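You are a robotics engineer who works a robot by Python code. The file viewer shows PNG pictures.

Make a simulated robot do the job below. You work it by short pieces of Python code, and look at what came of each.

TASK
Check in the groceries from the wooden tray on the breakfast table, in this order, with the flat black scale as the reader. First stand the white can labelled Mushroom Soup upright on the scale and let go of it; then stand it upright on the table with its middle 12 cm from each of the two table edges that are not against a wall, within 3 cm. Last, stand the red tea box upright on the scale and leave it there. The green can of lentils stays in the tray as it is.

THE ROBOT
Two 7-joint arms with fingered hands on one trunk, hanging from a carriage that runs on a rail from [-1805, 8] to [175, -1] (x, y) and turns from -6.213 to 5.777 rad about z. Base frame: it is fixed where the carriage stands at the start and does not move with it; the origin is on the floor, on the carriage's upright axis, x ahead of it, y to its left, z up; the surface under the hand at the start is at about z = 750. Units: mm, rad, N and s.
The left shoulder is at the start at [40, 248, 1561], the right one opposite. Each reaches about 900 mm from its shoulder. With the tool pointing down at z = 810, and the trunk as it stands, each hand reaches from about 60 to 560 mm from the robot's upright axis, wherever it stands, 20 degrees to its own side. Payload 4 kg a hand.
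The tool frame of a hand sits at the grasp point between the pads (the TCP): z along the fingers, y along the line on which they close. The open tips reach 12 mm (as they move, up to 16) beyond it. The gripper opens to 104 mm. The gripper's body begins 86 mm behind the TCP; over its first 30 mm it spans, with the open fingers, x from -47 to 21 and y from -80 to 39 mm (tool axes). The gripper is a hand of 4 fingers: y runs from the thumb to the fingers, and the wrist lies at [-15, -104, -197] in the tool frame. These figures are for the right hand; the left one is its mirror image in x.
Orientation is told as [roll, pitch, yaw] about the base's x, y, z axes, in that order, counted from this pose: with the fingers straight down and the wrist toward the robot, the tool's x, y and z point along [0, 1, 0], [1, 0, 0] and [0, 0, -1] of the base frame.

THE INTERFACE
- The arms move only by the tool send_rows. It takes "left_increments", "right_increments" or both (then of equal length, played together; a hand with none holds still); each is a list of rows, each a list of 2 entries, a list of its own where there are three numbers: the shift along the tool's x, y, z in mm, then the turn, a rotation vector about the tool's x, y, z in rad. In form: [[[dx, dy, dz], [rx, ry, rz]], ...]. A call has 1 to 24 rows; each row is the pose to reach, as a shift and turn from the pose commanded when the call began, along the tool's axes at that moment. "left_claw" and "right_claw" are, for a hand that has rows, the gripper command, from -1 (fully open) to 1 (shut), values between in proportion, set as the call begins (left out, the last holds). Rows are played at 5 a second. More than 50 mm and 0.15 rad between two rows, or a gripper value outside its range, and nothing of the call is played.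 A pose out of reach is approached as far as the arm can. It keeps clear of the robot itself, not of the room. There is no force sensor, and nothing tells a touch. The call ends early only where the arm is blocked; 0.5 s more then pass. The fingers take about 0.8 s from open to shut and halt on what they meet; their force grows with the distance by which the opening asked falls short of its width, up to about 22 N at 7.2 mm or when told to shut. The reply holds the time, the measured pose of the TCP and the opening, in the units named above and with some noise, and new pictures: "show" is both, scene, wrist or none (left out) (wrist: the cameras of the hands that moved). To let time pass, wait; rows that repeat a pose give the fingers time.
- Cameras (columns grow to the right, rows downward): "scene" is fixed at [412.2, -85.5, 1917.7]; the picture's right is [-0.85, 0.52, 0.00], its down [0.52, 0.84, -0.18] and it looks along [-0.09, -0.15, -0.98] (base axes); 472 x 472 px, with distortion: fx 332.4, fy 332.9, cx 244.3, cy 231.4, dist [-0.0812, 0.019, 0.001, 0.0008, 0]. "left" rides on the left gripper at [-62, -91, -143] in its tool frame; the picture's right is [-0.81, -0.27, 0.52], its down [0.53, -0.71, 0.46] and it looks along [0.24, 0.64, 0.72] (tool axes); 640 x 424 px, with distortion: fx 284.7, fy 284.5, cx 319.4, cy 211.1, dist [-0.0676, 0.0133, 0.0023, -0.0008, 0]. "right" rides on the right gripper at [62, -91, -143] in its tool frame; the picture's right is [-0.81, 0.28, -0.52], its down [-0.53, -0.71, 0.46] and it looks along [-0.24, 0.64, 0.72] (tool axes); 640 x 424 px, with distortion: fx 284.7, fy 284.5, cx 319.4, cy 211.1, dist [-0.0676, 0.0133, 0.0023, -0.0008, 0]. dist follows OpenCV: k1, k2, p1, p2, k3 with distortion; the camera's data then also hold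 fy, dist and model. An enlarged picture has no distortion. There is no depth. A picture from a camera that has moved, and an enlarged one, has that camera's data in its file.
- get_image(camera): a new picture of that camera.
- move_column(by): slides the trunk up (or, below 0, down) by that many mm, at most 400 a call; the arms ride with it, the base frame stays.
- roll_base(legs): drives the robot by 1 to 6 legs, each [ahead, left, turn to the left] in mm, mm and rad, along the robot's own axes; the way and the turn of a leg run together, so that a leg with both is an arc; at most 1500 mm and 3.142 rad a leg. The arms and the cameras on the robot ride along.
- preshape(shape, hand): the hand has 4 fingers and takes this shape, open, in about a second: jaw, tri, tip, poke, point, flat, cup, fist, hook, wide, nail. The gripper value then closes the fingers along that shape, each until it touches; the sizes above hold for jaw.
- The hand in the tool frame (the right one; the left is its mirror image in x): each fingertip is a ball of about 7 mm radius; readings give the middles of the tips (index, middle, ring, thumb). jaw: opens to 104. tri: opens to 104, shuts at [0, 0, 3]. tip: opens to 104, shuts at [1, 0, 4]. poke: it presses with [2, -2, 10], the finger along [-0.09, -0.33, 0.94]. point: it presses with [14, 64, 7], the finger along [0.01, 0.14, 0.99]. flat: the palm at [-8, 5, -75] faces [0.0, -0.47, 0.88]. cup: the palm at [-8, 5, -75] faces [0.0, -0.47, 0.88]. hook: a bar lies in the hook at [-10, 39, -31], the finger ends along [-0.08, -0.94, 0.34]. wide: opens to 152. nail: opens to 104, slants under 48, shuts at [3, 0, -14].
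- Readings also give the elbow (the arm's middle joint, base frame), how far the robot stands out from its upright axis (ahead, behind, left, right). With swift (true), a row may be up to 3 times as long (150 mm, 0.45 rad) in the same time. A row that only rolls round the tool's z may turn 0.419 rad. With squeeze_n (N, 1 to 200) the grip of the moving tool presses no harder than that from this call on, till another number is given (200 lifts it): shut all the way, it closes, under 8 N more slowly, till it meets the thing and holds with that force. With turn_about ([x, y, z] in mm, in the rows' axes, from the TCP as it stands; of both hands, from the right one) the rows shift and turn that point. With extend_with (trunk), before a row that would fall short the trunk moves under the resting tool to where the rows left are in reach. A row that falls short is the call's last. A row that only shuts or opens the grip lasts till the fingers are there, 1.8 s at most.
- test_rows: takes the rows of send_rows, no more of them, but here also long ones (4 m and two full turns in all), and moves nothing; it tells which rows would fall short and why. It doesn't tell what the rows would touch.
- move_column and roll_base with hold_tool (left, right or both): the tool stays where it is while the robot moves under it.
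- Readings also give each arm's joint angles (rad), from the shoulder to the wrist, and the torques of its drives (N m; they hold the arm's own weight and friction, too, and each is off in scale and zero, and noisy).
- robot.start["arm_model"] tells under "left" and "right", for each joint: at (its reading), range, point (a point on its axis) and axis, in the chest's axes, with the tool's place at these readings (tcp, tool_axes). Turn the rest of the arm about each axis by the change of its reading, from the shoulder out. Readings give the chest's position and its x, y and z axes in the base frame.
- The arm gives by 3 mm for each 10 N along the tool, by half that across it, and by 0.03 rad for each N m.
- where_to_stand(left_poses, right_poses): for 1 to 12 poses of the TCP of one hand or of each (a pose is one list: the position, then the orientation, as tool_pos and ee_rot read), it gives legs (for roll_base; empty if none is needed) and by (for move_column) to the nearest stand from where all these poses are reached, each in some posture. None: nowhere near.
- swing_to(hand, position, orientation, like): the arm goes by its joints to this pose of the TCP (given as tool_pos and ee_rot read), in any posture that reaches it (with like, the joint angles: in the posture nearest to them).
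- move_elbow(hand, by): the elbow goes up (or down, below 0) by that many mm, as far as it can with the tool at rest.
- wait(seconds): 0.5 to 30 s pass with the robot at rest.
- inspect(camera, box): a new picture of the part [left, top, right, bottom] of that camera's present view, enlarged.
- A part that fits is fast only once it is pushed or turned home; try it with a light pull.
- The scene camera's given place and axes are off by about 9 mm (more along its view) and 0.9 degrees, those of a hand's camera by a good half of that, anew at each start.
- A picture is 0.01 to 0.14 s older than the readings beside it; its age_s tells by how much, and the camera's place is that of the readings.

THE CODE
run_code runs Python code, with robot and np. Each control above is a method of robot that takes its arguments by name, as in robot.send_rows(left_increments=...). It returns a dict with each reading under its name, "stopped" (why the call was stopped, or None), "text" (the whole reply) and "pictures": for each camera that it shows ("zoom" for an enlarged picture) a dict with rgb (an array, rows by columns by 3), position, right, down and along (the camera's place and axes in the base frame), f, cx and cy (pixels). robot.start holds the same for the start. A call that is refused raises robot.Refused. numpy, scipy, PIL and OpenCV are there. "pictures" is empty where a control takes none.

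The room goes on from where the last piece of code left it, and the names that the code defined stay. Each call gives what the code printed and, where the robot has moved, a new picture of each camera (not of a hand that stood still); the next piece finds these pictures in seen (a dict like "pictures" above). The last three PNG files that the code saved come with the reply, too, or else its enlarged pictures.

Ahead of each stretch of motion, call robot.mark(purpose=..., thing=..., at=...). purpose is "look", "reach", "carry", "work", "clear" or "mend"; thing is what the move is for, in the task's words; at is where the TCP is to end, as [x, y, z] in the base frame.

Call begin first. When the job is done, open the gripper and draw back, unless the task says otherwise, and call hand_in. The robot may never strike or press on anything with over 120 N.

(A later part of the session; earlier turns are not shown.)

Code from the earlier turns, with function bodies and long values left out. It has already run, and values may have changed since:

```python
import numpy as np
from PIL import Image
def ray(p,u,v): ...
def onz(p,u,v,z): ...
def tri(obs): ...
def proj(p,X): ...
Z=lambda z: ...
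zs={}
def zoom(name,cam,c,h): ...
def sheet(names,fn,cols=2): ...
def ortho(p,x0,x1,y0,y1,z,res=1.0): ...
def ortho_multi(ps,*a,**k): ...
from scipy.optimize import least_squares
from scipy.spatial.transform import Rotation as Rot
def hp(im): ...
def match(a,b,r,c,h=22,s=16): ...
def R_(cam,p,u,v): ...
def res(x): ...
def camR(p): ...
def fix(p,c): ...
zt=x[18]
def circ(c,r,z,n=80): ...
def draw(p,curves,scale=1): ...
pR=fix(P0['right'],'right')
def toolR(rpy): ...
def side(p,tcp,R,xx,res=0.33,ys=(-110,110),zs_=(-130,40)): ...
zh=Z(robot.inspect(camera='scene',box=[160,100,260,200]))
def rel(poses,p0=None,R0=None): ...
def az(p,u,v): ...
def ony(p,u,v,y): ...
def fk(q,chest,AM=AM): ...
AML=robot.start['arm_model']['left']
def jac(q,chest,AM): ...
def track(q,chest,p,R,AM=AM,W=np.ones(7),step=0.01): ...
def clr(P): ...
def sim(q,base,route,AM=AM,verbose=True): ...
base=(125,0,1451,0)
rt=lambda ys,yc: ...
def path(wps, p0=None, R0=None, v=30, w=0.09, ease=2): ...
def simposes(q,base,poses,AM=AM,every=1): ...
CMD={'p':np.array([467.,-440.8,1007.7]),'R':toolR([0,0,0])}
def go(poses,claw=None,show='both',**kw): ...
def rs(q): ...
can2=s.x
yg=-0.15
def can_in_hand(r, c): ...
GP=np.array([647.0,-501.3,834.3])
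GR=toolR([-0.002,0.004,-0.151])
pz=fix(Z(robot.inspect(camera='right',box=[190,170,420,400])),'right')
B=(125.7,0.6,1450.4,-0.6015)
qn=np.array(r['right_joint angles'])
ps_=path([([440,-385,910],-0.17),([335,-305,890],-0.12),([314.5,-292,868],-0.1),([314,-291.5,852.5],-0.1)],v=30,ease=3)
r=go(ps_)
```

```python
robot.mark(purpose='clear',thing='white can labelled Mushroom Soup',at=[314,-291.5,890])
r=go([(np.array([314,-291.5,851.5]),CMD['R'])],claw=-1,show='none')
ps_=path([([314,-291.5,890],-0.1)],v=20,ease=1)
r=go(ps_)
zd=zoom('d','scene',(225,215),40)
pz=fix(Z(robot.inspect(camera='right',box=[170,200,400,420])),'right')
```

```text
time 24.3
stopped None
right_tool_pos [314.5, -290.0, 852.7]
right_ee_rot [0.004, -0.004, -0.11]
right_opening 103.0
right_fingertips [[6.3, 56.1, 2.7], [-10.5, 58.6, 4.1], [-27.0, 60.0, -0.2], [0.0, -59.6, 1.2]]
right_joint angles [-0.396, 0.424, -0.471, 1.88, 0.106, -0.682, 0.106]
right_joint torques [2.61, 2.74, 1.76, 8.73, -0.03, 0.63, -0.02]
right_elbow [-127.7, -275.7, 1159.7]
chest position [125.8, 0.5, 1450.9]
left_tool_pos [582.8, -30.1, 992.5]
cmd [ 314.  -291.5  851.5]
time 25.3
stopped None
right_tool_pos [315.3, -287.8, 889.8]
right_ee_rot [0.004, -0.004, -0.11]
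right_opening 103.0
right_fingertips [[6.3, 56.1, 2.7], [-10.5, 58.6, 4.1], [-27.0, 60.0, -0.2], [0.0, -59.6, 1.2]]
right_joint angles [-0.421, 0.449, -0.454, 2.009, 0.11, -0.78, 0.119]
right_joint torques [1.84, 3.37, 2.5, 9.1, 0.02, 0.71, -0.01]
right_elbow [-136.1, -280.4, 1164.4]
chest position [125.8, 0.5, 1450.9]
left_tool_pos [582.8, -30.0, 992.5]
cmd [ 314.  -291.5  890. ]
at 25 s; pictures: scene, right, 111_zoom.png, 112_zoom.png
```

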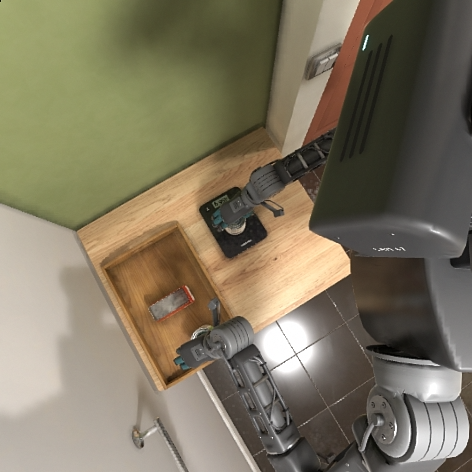

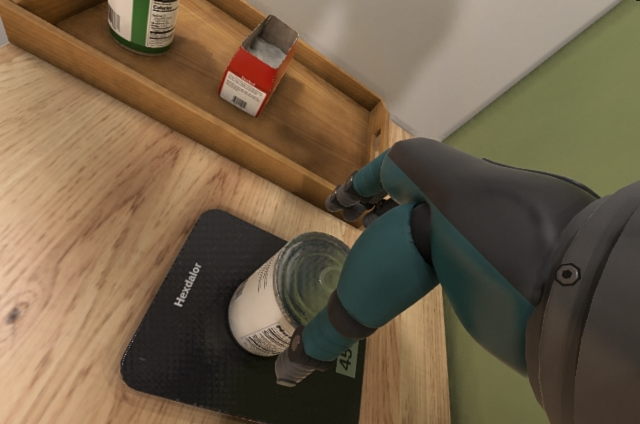

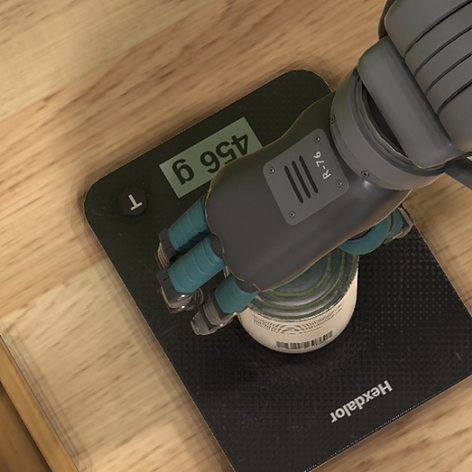

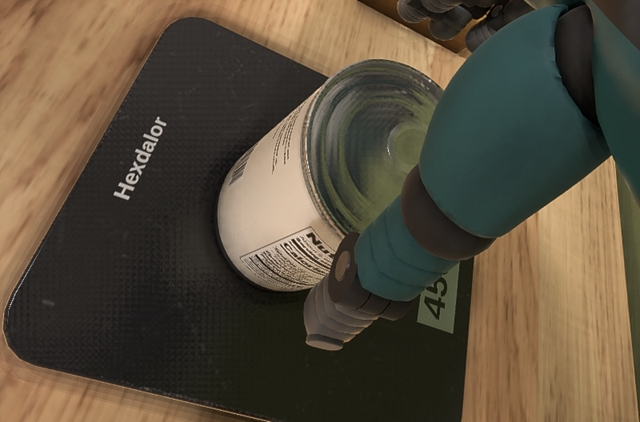

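```python
robot.mark(purpose='work',thing='white can on the scale',at=[314,-291.5,890])
w=robot.wait(seconds=1.0);print(w['time'],w['right_tool_pos'])
top=[(301,135),(320,84),(372,59),(422,72),(318,205)]
bot=[(214,215),(225,255),(250,280),(285,293),(222,180)]
def rs(q):
    return [np.linalg.norm(onz(pz,u,v,z)[:2]-q[:2])-37.3 for pts,z in((top,q[2]+108),(bot,q[2]+1)) for u,v in pts]
s=least_squares(rs,[313,-296,767]);print(s.x,np.array(s.fun));can3=s.x
zd=fix(zoom('d','scene',(228,218),40),'scene')
pz2=fix(Z(robot.inspect(camera='right',box=[170,200,400,420])),'right')
cs=[circ(can3,37.3,can3[2]+108),circ(can3,37.3,can3[2])]
Image.fromarray(np.hstack([draw(pz2,cs),draw(zd,cs)[:422]])).save('a.png')
```

```text
26.3 [315.2, -288.1, 889.8]
[ 312.53 -294.94  768.33] [ 0.73  0.43 -0.37  0.48  0.49 -0.2  -0.38 -0.71  0.83 -0.39]
at 26 s; pictures: scene, a.png
```

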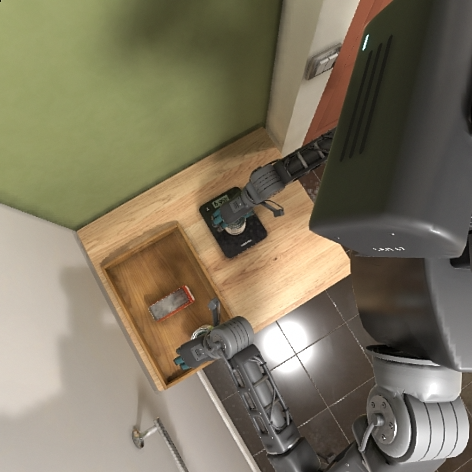

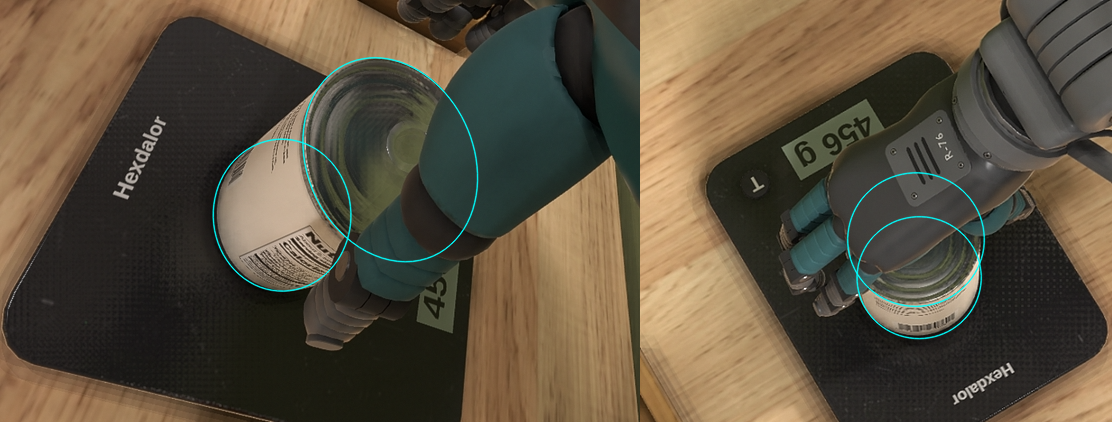

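```python
robot.mark(purpose='reach',thing='white can labelled Mushroom Soup',at=[313,-291.5,852])
ps_=path([([313,-291.5,852],-0.1)],v=20,ease=1)
r=go(ps_,show='none')
if r['stopped'] is None: r=go([ps_[-1]],claw=1,show='wrist')
GP=np.array(r['right_tool_pos']);GR=toolR(r['right_ee_rot'])
off=GR.T@(np.array([can3[0],can3[1],can3[2]])-GP);print('can foot in tool',off)
pz=fix(Z(robot.inspect(camera='right',box=[190,170,420,400])),'right')
Image.fromarray(draw(pz,cs,2)).save('a.png')
yc=0.45
TC=np.array([145,-59,749.5])-toolR([0,0,yc])@off;print(TC)
carry=path([([309,-286,874],-0.09),([235,-180,880],0.17),([TC[0]+6,TC[1]-8,856],0.43),([TC[0],TC[1],TC[2]-0.5],yc)],v=28,ease=3)
simposes(np.array(r['right_joint angles']),B,carry,every=2)
print(robot.test_rows(right_increments=rel(carry))['text'])
```

```text
time 27.4
stopped None
right_tool_pos [313.7, -288.3, 851.7]
right_ee_rot [0.003, -0.007, -0.108]
right_opening 103.0
right_fingertips [[6.3, 56.1, 2.7], [-10.5, 58.6, 4.1], [-27.0, 60.0, -0.2], [0.0, -59.6, 1.2]]
right_joint angles [-0.4, 0.426, -0.471, 1.88, 0.105, -0.679, 0.108]
right_joint torques [2.59, 2.3, 1.81, 8.9, -0.02, 0.55, -0.01]
right_elbow [-126.0, -272.3, 1165.3]
chest position [125.8, 0.5, 1450.9]
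left_tool_pos [582.8, -30.1, 992.6]
cmd [ 313.  -291.5  852. ]
time 29.5
stopped None
right_tool_pos [315.2, -289.3, 853.1]
right_ee_rot [0.005, 0.0, -0.108]
right_opening 73.6
right_fingertips [[6.6, 44.5, 6.8], [-11.7, 41.8, 4.3], [-27.9, 43.9, 0.3], [0.5, -41.5, 3.4]]
right_joint angles [-0.396, 0.424, -0.471, 1.883, 0.105, -0.691, 0.108]
right_joint torques [3.19, 2.56, 2.3, 8.2, -0.11, 0.59, -0.06]
right_elbow [-124.4, -276.9, 1160.5]
chest position [125.9, 0.5, 1450.9]
left_tool_pos [582.9, -30.0, 992.6]
cmd [ 313.  -291.5  852. ]
can foot in tool [-6.32 -2.05 84.74]
[144.1  -52.42 834.24]
0 [ 313. -291.  856.] elbow [-128. -279. 1164.] clr 170 wrist [ 207. -295. 1054.] [-0.4   0.44 -0.47  1.9   0.12 -0.7   0.1 ]
2 [ 299. -272.  877.] elbow [-145. -278. 1173.] clr 174 wrist [ 194. -281. 1074.] [-0.45  0.47 -0.48  1.99  0.1  -0.73  0.1 ]
4 [ 268. -227.  879.] elbow [-169. -276. 1188.] clr 184 wrist [ 164. -248. 1077.] [-0.54  0.52 -0.53  2.06  0.07 -0.69  0.06]
6 [ 237. -182.  880.] elbow [-189. -271. 1203.] clr 196 wrist [ 136. -214. 1077.] [-0.62  0.55 -0.6   2.1   0.01 -0.65  0.02]
8 [ 205. -138.  878.] elbow [-205. -262. 1215.] clr 211 wrist [ 108. -179. 1075.] [-0.69  0.56 -0.66  2.1  -0.06 -0.6  -0.02]
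10 [174. -94. 870.] elbow [-216. -250. 1225.] clr 227 wrist [  81. -144. 1067.] [-0.75  0.55 -0.72  2.08 -0.14 -0.55 -0.06]
12 [148. -57. 851.] elbow [-219. -239. 1227.] clr 238 wrist [  60. -115. 1048.] [-0.78  0.52 -0.77  1.99 -0.2  -0.48 -0.09]
14 [144. -52. 834.] elbow [-213. -236. 1221.] clr 238 wrist [  57. -111. 1031.] [-0.76  0.51 -0.78  1.93 -0.2  -0.44 -0.09]
every row is in reach
right fingertips at the last pose, as now bent (base frame): [[184.0, -25.0, 826.0], [188.0, -42.0, 829.0], [197.0, -56.0, 833.0], [109.0, -66.0, 830.0]]
at 29 s; pictures: scene, right, a.png
```

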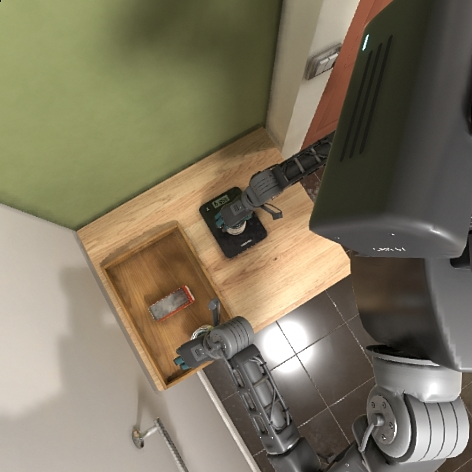

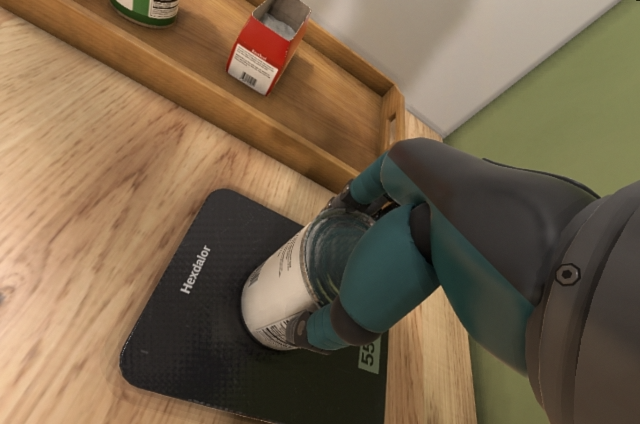

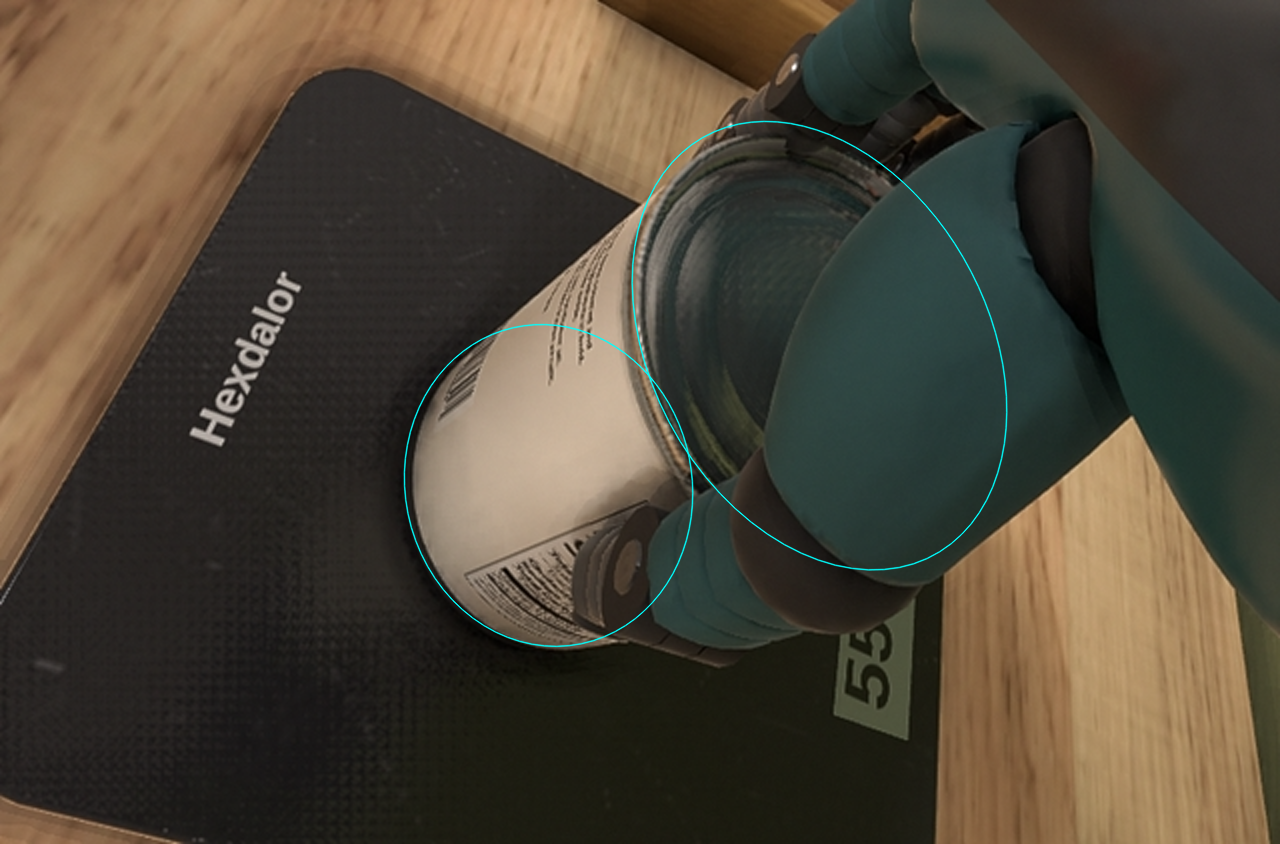

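```python
robot.mark(purpose='carry',thing='white can labelled Mushroom Soup',at=[float(v) for v in TC])
r=go(path([([311,-289,868],-0.095),([304,-279,877],-0.07)],v=16,ease=1),show='wrist')
R=toolR(r['right_ee_rot']);p=np.array(r['right_tool_pos'])
pz=fix(Z(robot.inspect(camera='right',box=[190,170,420,400])),'right')
Image.fromarray(draw(pz,[((X-GP)@GR)@R.T+p for X in cs],2)).save('a.png')
```

```text
time 30.6
stopped None
right_tool_pos [304.2, -278.4, 877.4]
right_ee_rot [0.0, -0.006, -0.077]
right_opening 73.5
right_fingertips [[6.0, 44.9, 7.6], [-10.1, 41.8, 3.7], [-27.9, 43.9, 0.3], [0.8, -40.2, 3.2]]
right_joint angles [-0.443, 0.459, -0.471, 1.988, 0.101, -0.731, 0.105]
right_joint torques [3.7, 1.53, 2.2, 10.55, 0.05, 1.06, -0.02]
right_elbow [-140.5, -277.8, 1171.0]
chest position [125.8, 0.6, 1450.8]
left_tool_pos [582.8, -29.9, 992.6]
cmd [ 304. -279.  877.]
at 31 s; pictures: scene, right, a.png
```

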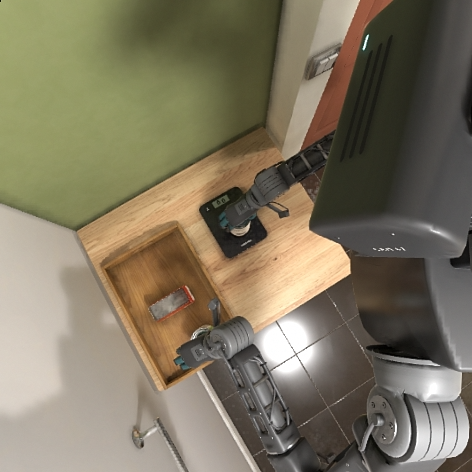

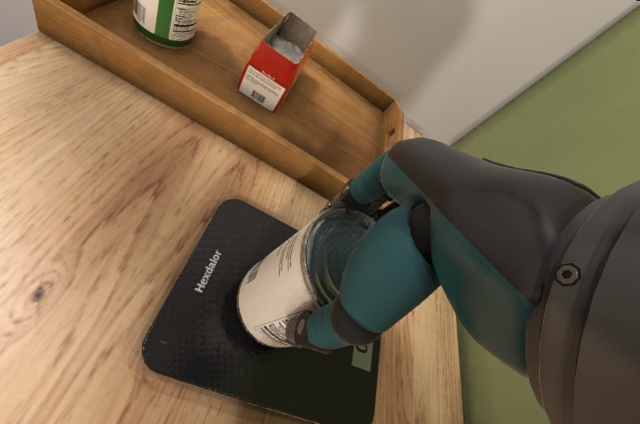

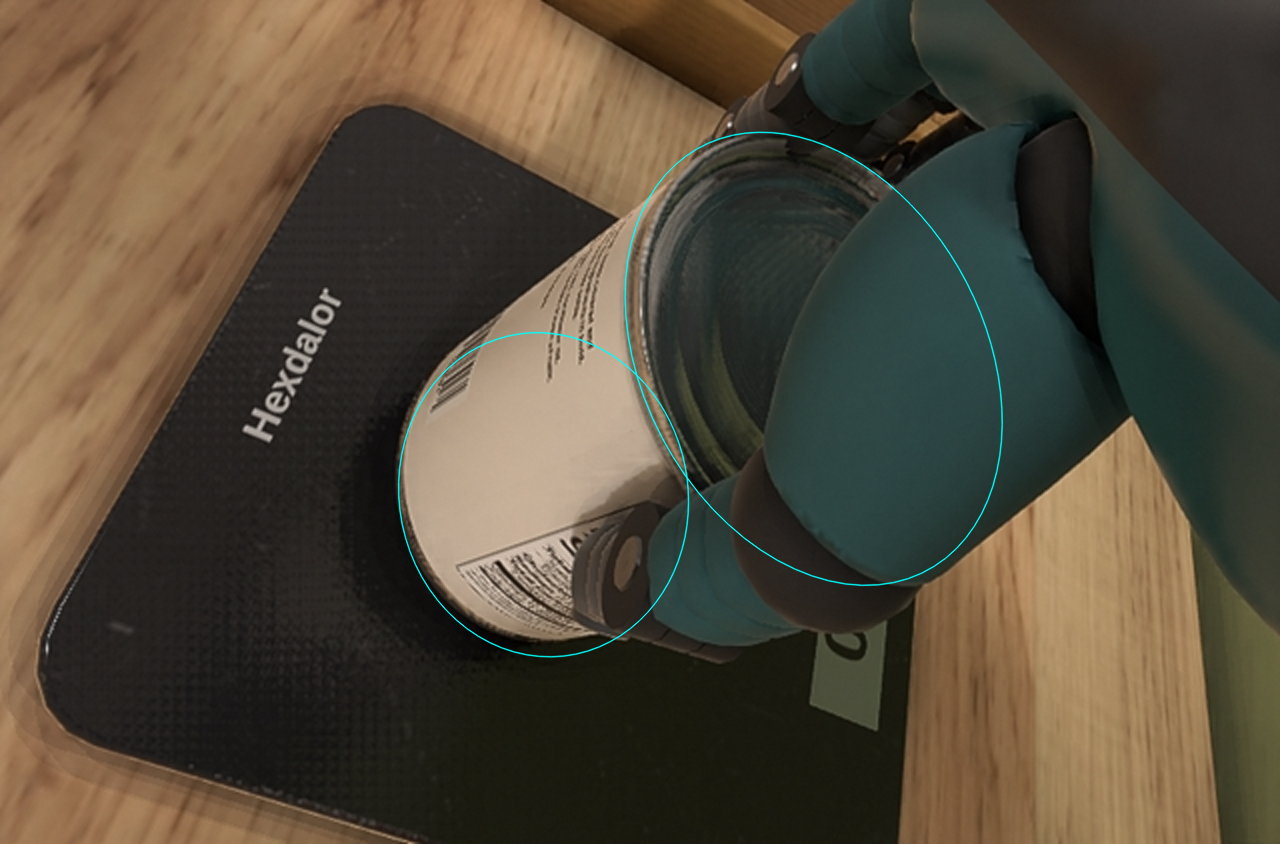

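```python
carry=path([([235,-180,876],0.17),([TC[0]+5,TC[1]-8,855],0.43),([TC[0]-0.5,TC[1]-1,834],yc)],v=28,ease=3)
r=go(carry)
R=toolR(r['right_ee_rot']);p=np.array(r['right_tool_pos'])
pz=fix(Z(robot.inspect(camera='right',box=[190,170,420,400])),'right')
Image.fromarray(draw(pz,[((X-GP)@GR)@R.T+p for X in cs],2)).save('a.png')
print('foot',p+R@off)
```

```text
time 33.8
stopped None
right_tool_pos [148.0, -50.9, 835.6]
right_ee_rot [0.001, -0.005, 0.439]
right_opening 71.8
right_fingertips [[7.4, 46.1, 5.3], [-11.4, 42.9, 3.2], [-27.9, 43.9, 0.3], [1.5, -39.5, 2.4]]
right_joint angles [-0.756, 0.496, -0.784, 1.93, -0.213, -0.445, -0.086]
right_joint torques [-7.07, 0.88, -2.55, 6.56, -0.04, 0.5, -0.04]
right_elbow [-213.2, -234.9, 1221.1]
chest position [125.9, 0.5, 1451.0]
left_tool_pos [582.9, -30.0, 992.6]
cmd [143.6  -53.42 834.  ]
foot [149.18 -57.24 750.84]
at 34 s; pictures: scene, right, a.png
```

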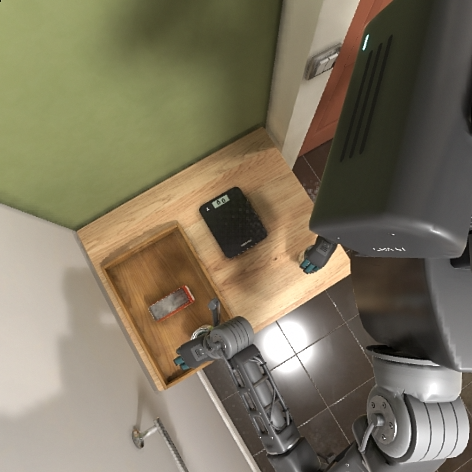

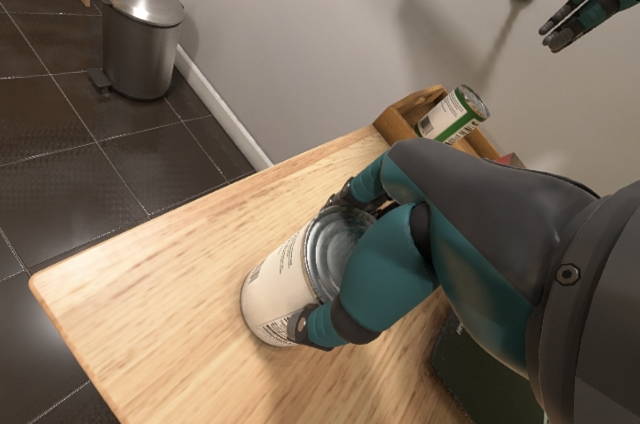

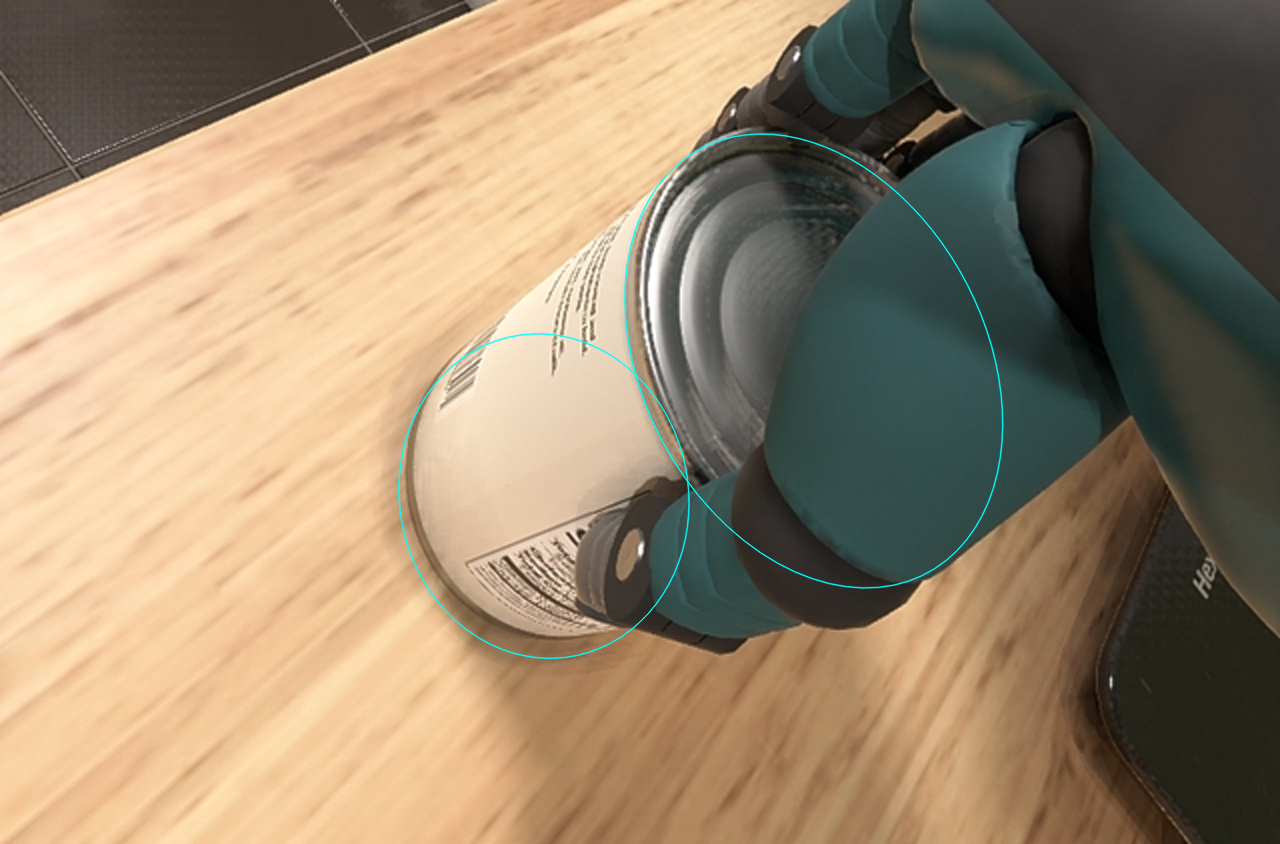

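```python
pr_=fix(seen['right'],'right')
Ow=ortho_multi([fix(Z(robot.inspect(camera='right',box=[x,y,x+220,y+150])),'right') for x in(0,170) for y in(140,274)],-20,260,-160,100,749.5,res=0.33)
Image.fromarray(Ow).save('a.png')
print('left edge',[onz(pr_,u,v,749.5).round(1) for u,v in[(60,262),(160,215),(260,171)]])
print('near edge',[onz(pr_,u,v,749.5).round(1) for u,v in[(45,308),(85,367),(120,420)]])
bot=[(405,470),(420,540),(470,602),(550,638),(415,410)]
s=least_squares(lambda q:[np.linalg.norm(onz(pz,u/2,v/2,750.5)[:2]-q)-37.3 for u,v in bot],[150,-57]);print(s.x,np.array(s.fun))
```

```text
left edge [array([ 43.9,  60.1, 749.5]), array([113.7,  60.8, 749.5]), array([223.4,  60. , 749.5])]
near edge [array([ 25.4,  37.6, 749.5]), array([ 25.3,  -5.8, 749.5]), array([ 24.4, -43.1, 749.5])]
[153.08 -55.03] [ 0.09  0.06 -0.51  0.43  0.14]
at 34 s; pictures: a.png
```

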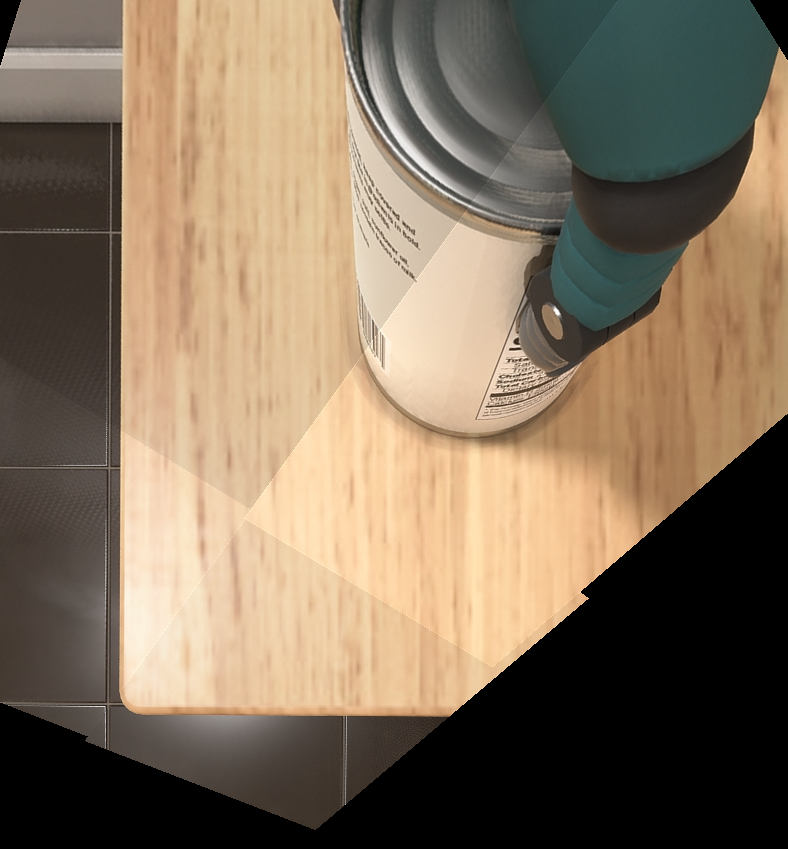

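```python
Rs=toolR(robot.start['right_ee_rot']);ts=np.array(robot.start['right_tool_pos']);zhf=fix(zh,'scene')
for nm,a,b in[('th IP pin',(297,343),(270,303.5)),('th MCP',(352,318),(257,288)),('th meta',(388,262),(235,290)),('idx DIP pin',(338,188),(125.5,399)),('idx PIP pin',(349,178),(133,379))]:
    X,e=tri([(pR,*a),(zhf,*b)]);print(nm,Rs.T@(X-ts),np.round(e,1))
def onx(p,u,v,xx,R,t):
    o,d=ray(p,u,v);o=R.T@(o-t);d=R.T@d;return o+d*(xx-o[0])/d[0]
for xx in(6,10,14):
    print(xx,'held IP pin',onx(pz,314,277,xx,R,p),'MCP',onx(pz,412,272,xx,R,p))
def boxlines(c,yaw=0,z0=758):
    Rz=Rot.from_euler('z',yaw).as_matrix();out=[]
    for hx,hy,z in((65,30,0),(65.5,30,50),(62,24.5,80)):
        out.append(np.array([[hx,hy,z],[hx,-hy,z],[-hx,-hy,z],[-hx,hy,z],[hx,hy,z]])@Rz.T+[c[0],c[1],z0])
    return out
zl=fix(Z(robot.inspect(camera='left',box=[410,140,590,310])),'left');zsb=fix(Z(robot.inspect(camera='scene',box=[135,268,205,338])),'scene')
Image.fromarray(np.hstack([draw(zl,boxlines([632,-171])),draw(zsb,boxlines([632,-171]))[:422]])).save('a.png')
```

```text
th IP pin [ 10.03 -53.36 -13.19] [0.6 0.6]
th MCP [ 10.28 -47.   -51.91] [1.5 1.5]
th meta [ 14.1  -32.26 -74.23] [0.9 0.9]
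idx DIP pin [ 16.61  53.13 -12.33] [0.1 0.1]
idx PIP pin [ 18.1   43.69 -33.84] [1.9 1.9]
6 held IP pin [  6.   -39.27   0.25] MCP [  6.   -46.79 -50.77]
10 held IP pin [ 10.   -42.62  -9.04] MCP [ 10.   -49.66 -56.78]
14 held IP pin [ 14.   -45.97 -18.33] MCP [ 14.   -52.53 -62.78]
at 34 s; pictures: a.png
```

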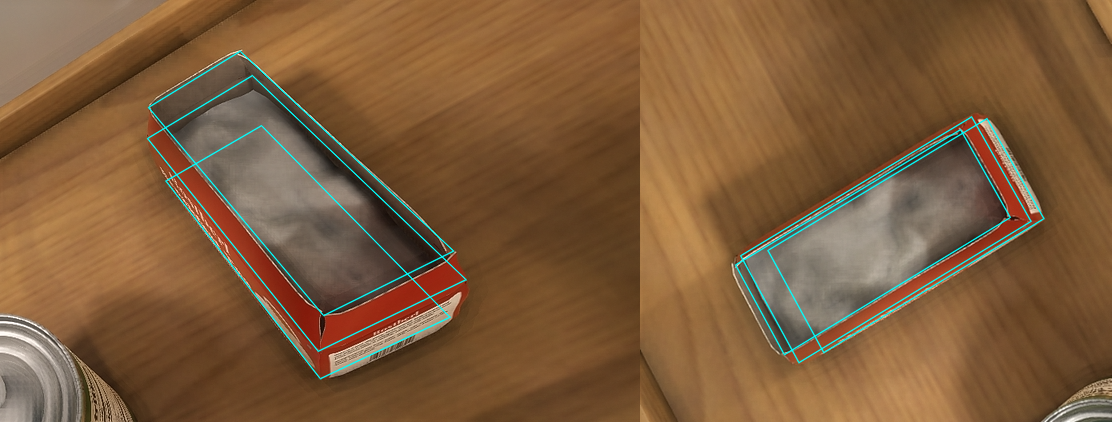

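```python
CL={'p':np.array([582.8,-30.3,992.8]),'R':toolR([0,0,-0.006])}
def pad(ps,n): return ps+[ps[-1]]*(n-len(ps))
robot.mark(purpose='clear',thing='white can labelled Mushroom Soup',at=[140,-90,960])
up=path([([144,-53.5,885],yc),([140,-90,960],yc)],v=16,ease=2)
lp=path([([615,-125,935],-1.0),([629,-171,872],-np.pi/2)],p0=CL['p'],R0=CL['R'],v=26,w=0.125,ease=2)
print(len(up),len(lp))
simposes(np.array(r['right_joint angles']),B,up,every=4)
simposes(np.array(r['left_joint angles']),B,lp,AM=AML,every=4)
n=max(len(up),len(lp))
t=robot.test_rows(right_increments=rel(pad(up,n)),left_increments=rel(pad(lp,n),CL['p'],CL['R']));print(t['text'])
r=go([carry[-1]],claw=-1,show='none')
if r['stopped'] is None and 'every row is in reach' in t['text']:
    robot.mark(purpose='reach',thing='red tea box',at=[629,-171,797])
    r=robot.send_rows(right_increments=rel(pad(up,n)),left_increments=rel(pad(lp,n),CL['p'],CL['R']),show='both');print(r['text'])
    CMD['p'],CMD['R']=up[-1];CL['p'],CL['R']=lp[-1]
```

```text
11 15
0 [144. -53. 838.] elbow [-215. -238. 1223.] clr 237 wrist [  56. -112. 1035.] [-0.76  0.52 -0.78  1.94 -0.21 -0.45 -0.09]
4 [144. -54. 895.] elbow [-233. -245. 1244.] clr 241 wrist [  56. -113. 1092.] [-0.84  0.57 -0.77  2.14 -0.23 -0.56 -0.09]
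8 [141. -81. 948.] elbow [-248. -275. 1269.] clr 225 wrist [  54. -139. 1145.] [-0.9   0.69 -0.73  2.35 -0.19 -0.65 -0.08]
10 [140. -90. 960.] elbow [-251. -286. 1276.] clr 218 wrist [  53. -149. 1157.] [-0.91  0.73 -0.71  2.39 -0.17 -0.67 -0.07]
0 [584. -33. 992.] elbow [ 489.  335. 1234.] clr 918 wrist [ 480.  -15. 1189.] [ 0.24  0.88 -0.97  2.16  0.02 -1.55  1.64]
4 [600. -78. 971.] elbow [ 507.  328. 1246.] clr 911 wrist [ 514.  -16. 1169.] [ 0.34  0.9  -1.05  2.04  0.1  -1.18  1.3 ]
8 [ 614. -122.  937.] elbow [ 530.  302. 1254.] clr 885 wrist [ 567.  -28. 1135.] [ 0.51  0.87 -1.18  1.82  0.35 -0.77  0.81]
12 [ 626. -162.  887.] elbow [ 566.  236. 1271.] clr 819 wrist [ 629.  -56. 1085.] [ 0.81  0.74 -1.53  1.45  1.03 -0.41 -0.  ]
14 [ 629. -171.  872.] elbow [ 571.  212. 1273.] clr 795 wrist [ 644.  -67. 1069.] [ 0.87  0.67 -1.61  1.32  1.37 -0.37 -0.38]
every row is in reach
left fingertips at the last pose, as now bent (base frame): [[623.0, -230.0, 869.0], [640.0, -231.0, 868.0], [657.0, -232.0, 872.0], [629.0, -113.0, 870.0]]
right fingertips at the last pose, as now bent (base frame): [[180.0, -61.0, 953.0], [185.0, -79.0, 955.0], [192.0, -93.0, 959.0], [106.0, -103.0, 956.0]]
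time 38.9
stopped None
right_tool_pos [147.5, -51.8, 832.4]
right_ee_rot [0.003, -0.005, 0.439]
right_opening 95.8
right_fingertips [[5.0, 58.7, 3.7], [-11.3, 58.0, 4.3], [-26.8, 60.3, 1.2], [0.3, -60.0, 1.2]]
right_joint angles [-0.752, 0.496, -0.784, 1.922, -0.211, -0.438, -0.084]
right_joint torques [-7.08, 0.87, -3.28, 7.37, -0.01, 0.64, -0.02]
right_elbow [-211.1, -233.8, 1218.0]
chest position [125.8, 0.5, 1450.9]
left_tool_pos [582.8, -30.1, 992.6]
cmd [143.6  -53.42 834.  ]
time: 42.7
left_tool_pos: [627.0, -173.0, 870.7]
left_ee_rot: [-0.002, -0.003, -1.573]
left_opening: 103.7
left_shape: jaw
left_fingertips: [[-5.4, 58.3, 3.5], [10.9, 59.3, 4.0], [28.0, 59.8, -0.2], [-0.1, -58.7, 1.4]]
left_joint angles: [0.864, 0.674, -1.609, 1.326, 1.377, -0.367, -0.398]
left_joint torques: [15.75, 1.51, 6.05, 2.85, 0.05, 0.7, 0.01]
left_elbow: [569.7, 211.1, 1271.0]
right_tool_pos: [143.0, -88.0, 959.6]
right_ee_rot: [0.003, -0.005, 0.439]
right_opening: 95.8
right_shape: jaw
right_fingertips: [[5.0, 58.7, 3.7], [-11.3, 58.0, 4.3], [-26.8, 60.3, 1.2], [0.3, -60.0, 1.2]]
right_joint angles: [-0.909, 0.707, -0.71, 2.388, -0.175, -0.672, -0.073]
right_joint torques: [-6.26, 3.21, -2.41, 8.56, 0.06, 0.69, 0.0]
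right_elbow: [-249.9, -281.1, 1270.6]
left joints allow a turn about the tool's z of: [0.0, 0.0]
right joints allow a turn about the tool's z of: [2.094, -4.712]
trunk travel left (down, up): [-652.0, 111.0]
robot x, y, heading: [129.0, 0.5, -0.604]
stands out: [581.0, 229.0, 497.0, 524.0]
chest position: [124.8, 0.3, 1449.0]
chest axes: [[0.8245, -0.5658, -0.0001], [0.5658, 0.8245, 0.0], [0.0001, 0.0, 1.0]]
at 43 s; pictures: scene, right, left
```

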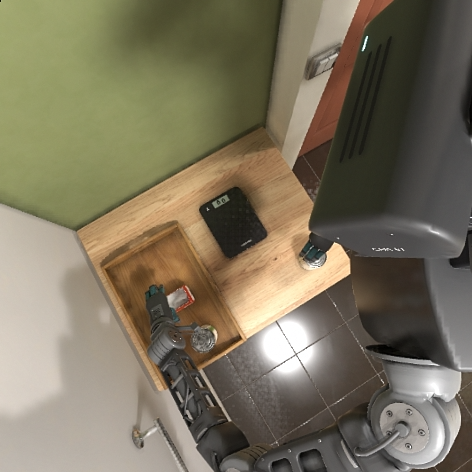

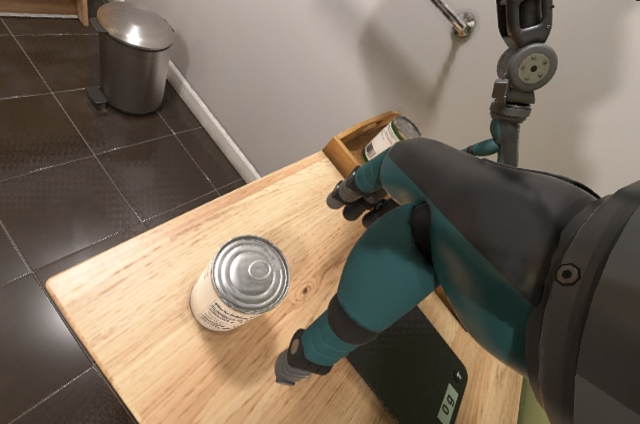

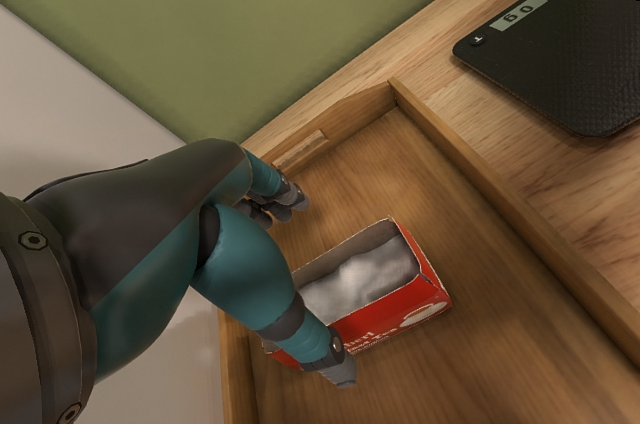

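```python
zl=fix(Z(robot.inspect(camera='left',box=[250,200,480,390])),'left')
Image.fromarray(draw(zl,boxlines([632,-171]),2)).save('a.png')
yb=-np.pi/2
route=[([630,-170.5,797],yb),([628,-172,860],yb),([470,-235,865],yb),([310,-292,840],yb),([310,-292,806],yb),([310,-292,890],yb),([340,-200,960],yb)]
print(robot.test_rows(left_increments=rel([(np.array(p),toolR([0,0,y])) for p,y in route],CL['p'],CL['R']))['text'])
zoom('c','scene',(313,258),22)
Image.fromarray(zs['c']['rgb']).save('b.png')
```

```text
every row is in reach
left fingertips at the last pose, as now bent (base frame): [[334.0, -258.0, 958.0], [351.0, -259.0, 957.0], [368.0, -260.0, 961.0], [340.0, -141.0, 959.0]]
at 48 s; pictures: scene, a.png, b.png
```

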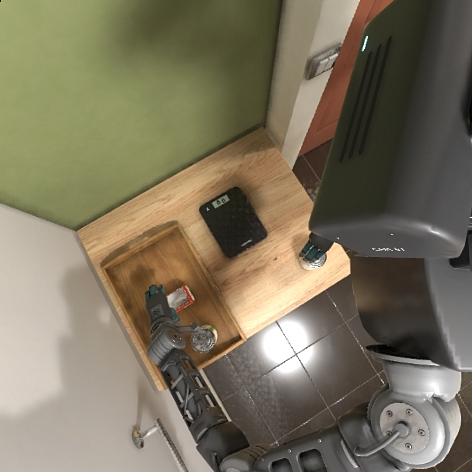

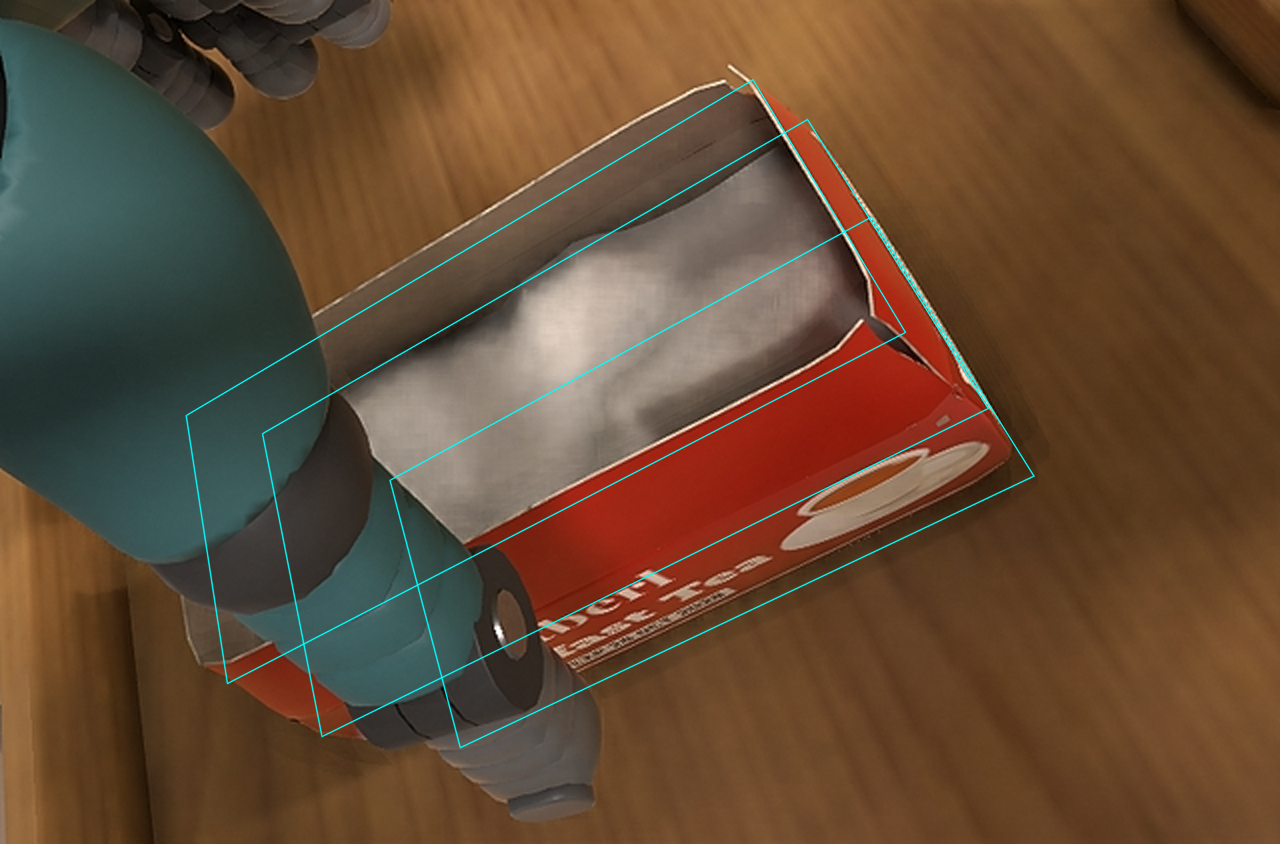

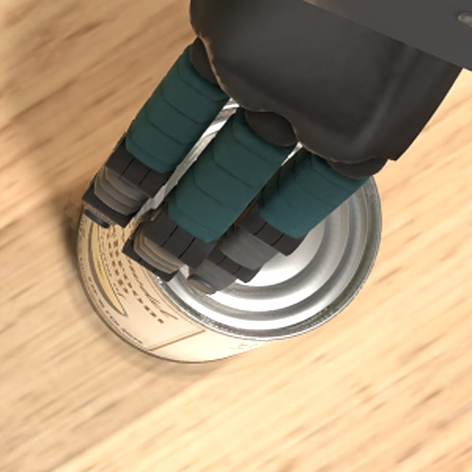

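```python
print([onz(zl,u/2,v/2,838).round(1) for u,v in[(730,74),(866,318),(203,664)]],onz(zl,1012/2,460/2,758))
def gol(poses,claw=None,show='both',**kw):
    a=dict(left_increments=rel(poses,CL['p'],CL['R']),show=show,**kw)
    if claw is not None: a['left_claw']=claw
    r=robot.send_rows(**a)
    if r['stopped'] is None: CL['p'],CL['R']=poses[-1]
    else: CL['p'],CL['R']=np.array(r['left_tool_pos']),toolR(r['left_ee_rot'])
    for k in('time','stopped','left_tool_pos','left_ee_rot','left_opening','left_fingertips','left_joint angles','left_joint torques','left_elbow','chest position'): print(k,r[k])
    print('cmd',CL['p'])
    return r
pl_=lambda wps,**k: path(wps,p0=CL['p'],R0=CL['R'],**k)
robot.mark(purpose='reach',thing='red tea box',at=[630,-171.5,798])
dn=pl_([([631,-171,798],yb)],v=20,ease=1.5)
r=gol(dn,show='wrist')
zl=fix(Z(robot.inspect(camera='left',box=[230,150,500,390])),'left')
a=draw(zl,boxlines([633.5,-173]),1)
if r['stopped'] is None:
    r=gol([dn[-1]],claw=1,squeeze_n=10)
zl2=fix(Z(robot.inspect(camera='left',box=[230,150,500,390])),'left')
Image.fromarray(np.hstack([a,draw(zl2,boxlines([633.5,-173]),1)])).save('a.png')
```

```text
[array([ 572.8, -198.6,  838. ]), array([ 573.7, -150.7,  838. ]), array([ 698.2, -151.1,  838. ])] [ 568.82 -144.81  758.  ]
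time 50.1
stopped None
left_tool_pos [631.3, -171.1, 796.2]
left_ee_rot [-0.002, -0.003, -1.573]
left_opening 103.7
left_fingertips [[-5.4, 58.3, 3.5], [10.9, 59.3, 4.0], [28.0, 59.8, -0.2], [-0.1, -58.7, 1.4]]
left_joint angles [0.705, 0.499, -1.473, 0.984, 1.689, -0.349, -0.883]
left_joint torques [16.36, 1.7, 4.29, 3.33, 0.04, 0.55, 0.03]
left_elbow [534.7, 176.0, 1221.6]
chest position [124.9, 0.3, 1449.0]
cmd [ 631. -171.  798.]
time 53.4
stopped None
left_tool_pos [631.4, -171.3, 796.7]
left_ee_rot [-0.002, -0.002, -1.573]
left_opening 61.3
left_fingertips [[-5.4, 38.0, 3.7], [10.9, 38.6, 3.2], [27.0, 38.6, 0.8], [0.1, -38.4, 2.7]]
left_joint angles [0.707, 0.501, -1.477, 0.988, 1.684, -0.347, -0.876]
left_joint torques [16.11, 0.82, 4.37, 2.94, 0.15, 0.54, 0.04]
left_elbow [531.2, 177.7, 1223.4]
chest position [124.9, 0.3, 1449.0]
cmd [ 631. -171.  798.]
at 55 s; pictures: scene, left, a.png
```

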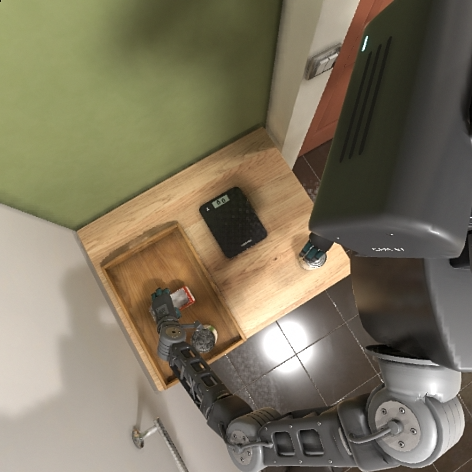

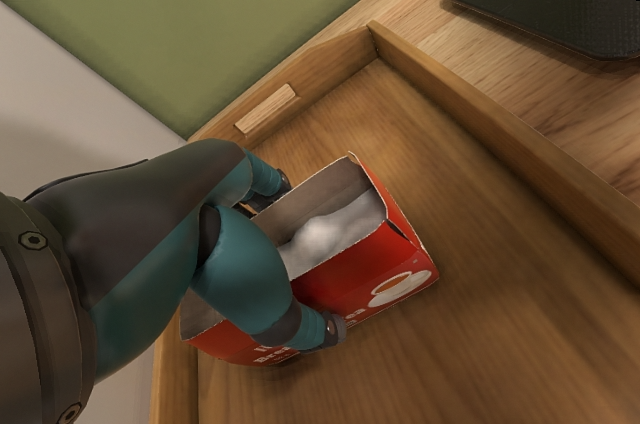

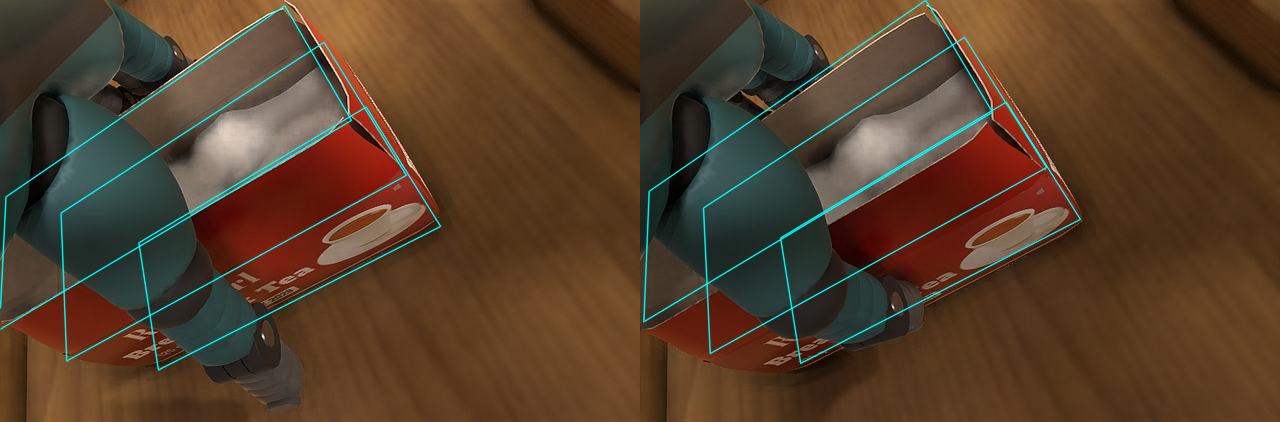

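```python
GPb=np.array(r['left_tool_pos']);GRb=toolR(r['left_ee_rot']);ref=zl2['rgb'].copy()
robot.mark(purpose='carry',thing='red tea box',at=[311,-292,807])
r=gol(pl_([([629,-172,835],yb),([608,-180,862],yb)],v=18,ease=1.5))
zl3=fix(Z(robot.inspect(camera='left',box=[230,150,500,390])),'left')
Image.fromarray(np.hstack([ref,zl3['rgb']])).save('a.png')
```

```text
time 57.0
stopped None
left_tool_pos [608.6, -181.0, 860.5]
left_ee_rot [-0.001, -0.002, -1.573]
left_opening 61.3
left_fingertips [[-5.2, 36.8, 3.8], [10.9, 38.6, 3.2], [28.2, 37.6, -0.2], [0.1, -38.4, 2.7]]
left_joint angles [0.855, 0.641, -1.639, 1.328, 1.258, -0.342, -0.269]
left_joint torques [17.01, 1.71, 6.18, 3.32, 0.13, 0.8, -0.03]
left_elbow [565.7, 206.2, 1267.6]
chest position [126.2, 0.7, 1451.6]
cmd [ 608. -180.  862.]
at 58 s; pictures: scene, left, a.png
```

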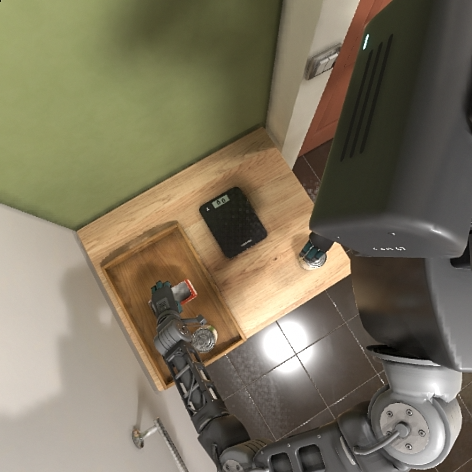

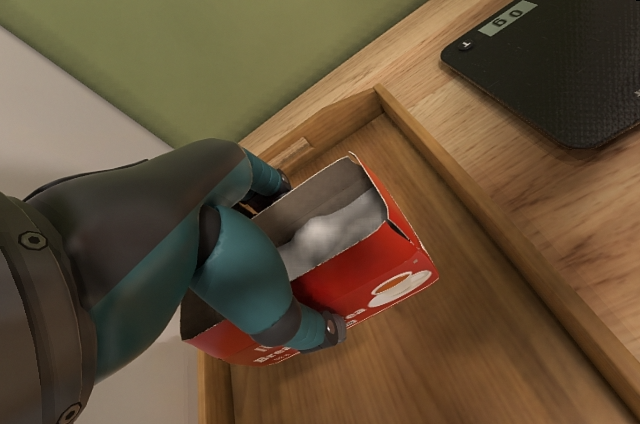

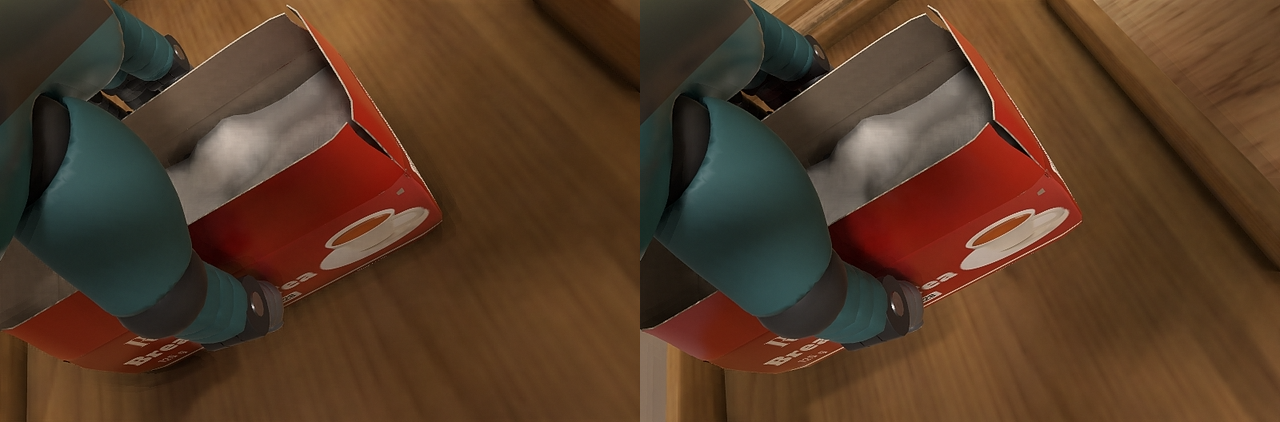

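```python
ps_=pl_([([480,-232,866],yb),([385,-268,860],yb),([316,-290,830],yb),([311,-292,807.5],yb)],v=30,ease=3)
r=gol(ps_)
zl4=fix(Z(robot.inspect(camera='left',box=[230,150,500,390])),'left')
zd=zoom('d','scene',(230,220),42)
Image.fromarray(np.hstack([zl4['rgb'],zd['rgb'][:422]])).save('a.png')
```

```text
time 63.5
stopped None
left_tool_pos [309.7, -292.4, 810.1]
left_ee_rot [-0.002, -0.002, -1.573]
left_opening 59.3
left_fingertips [[-5.4, 36.2, 4.7], [10.1, 37.7, 4.1], [27.6, 37.6, 0.1], [0.1, -38.4, 2.7]]
left_joint angles [0.393, 0.143, -1.45, 1.292, 0.113, -0.63, 0.518]
left_joint torques [9.43, -6.65, 3.23, 7.79, -0.35, 0.85, 0.04]
left_elbow [410.9, 122.1, 1147.9]
chest position [125.1, 0.4, 1449.9]
cmd [ 311.  -292.   807.5]
at 65 s; pictures: scene, left, a.png
```

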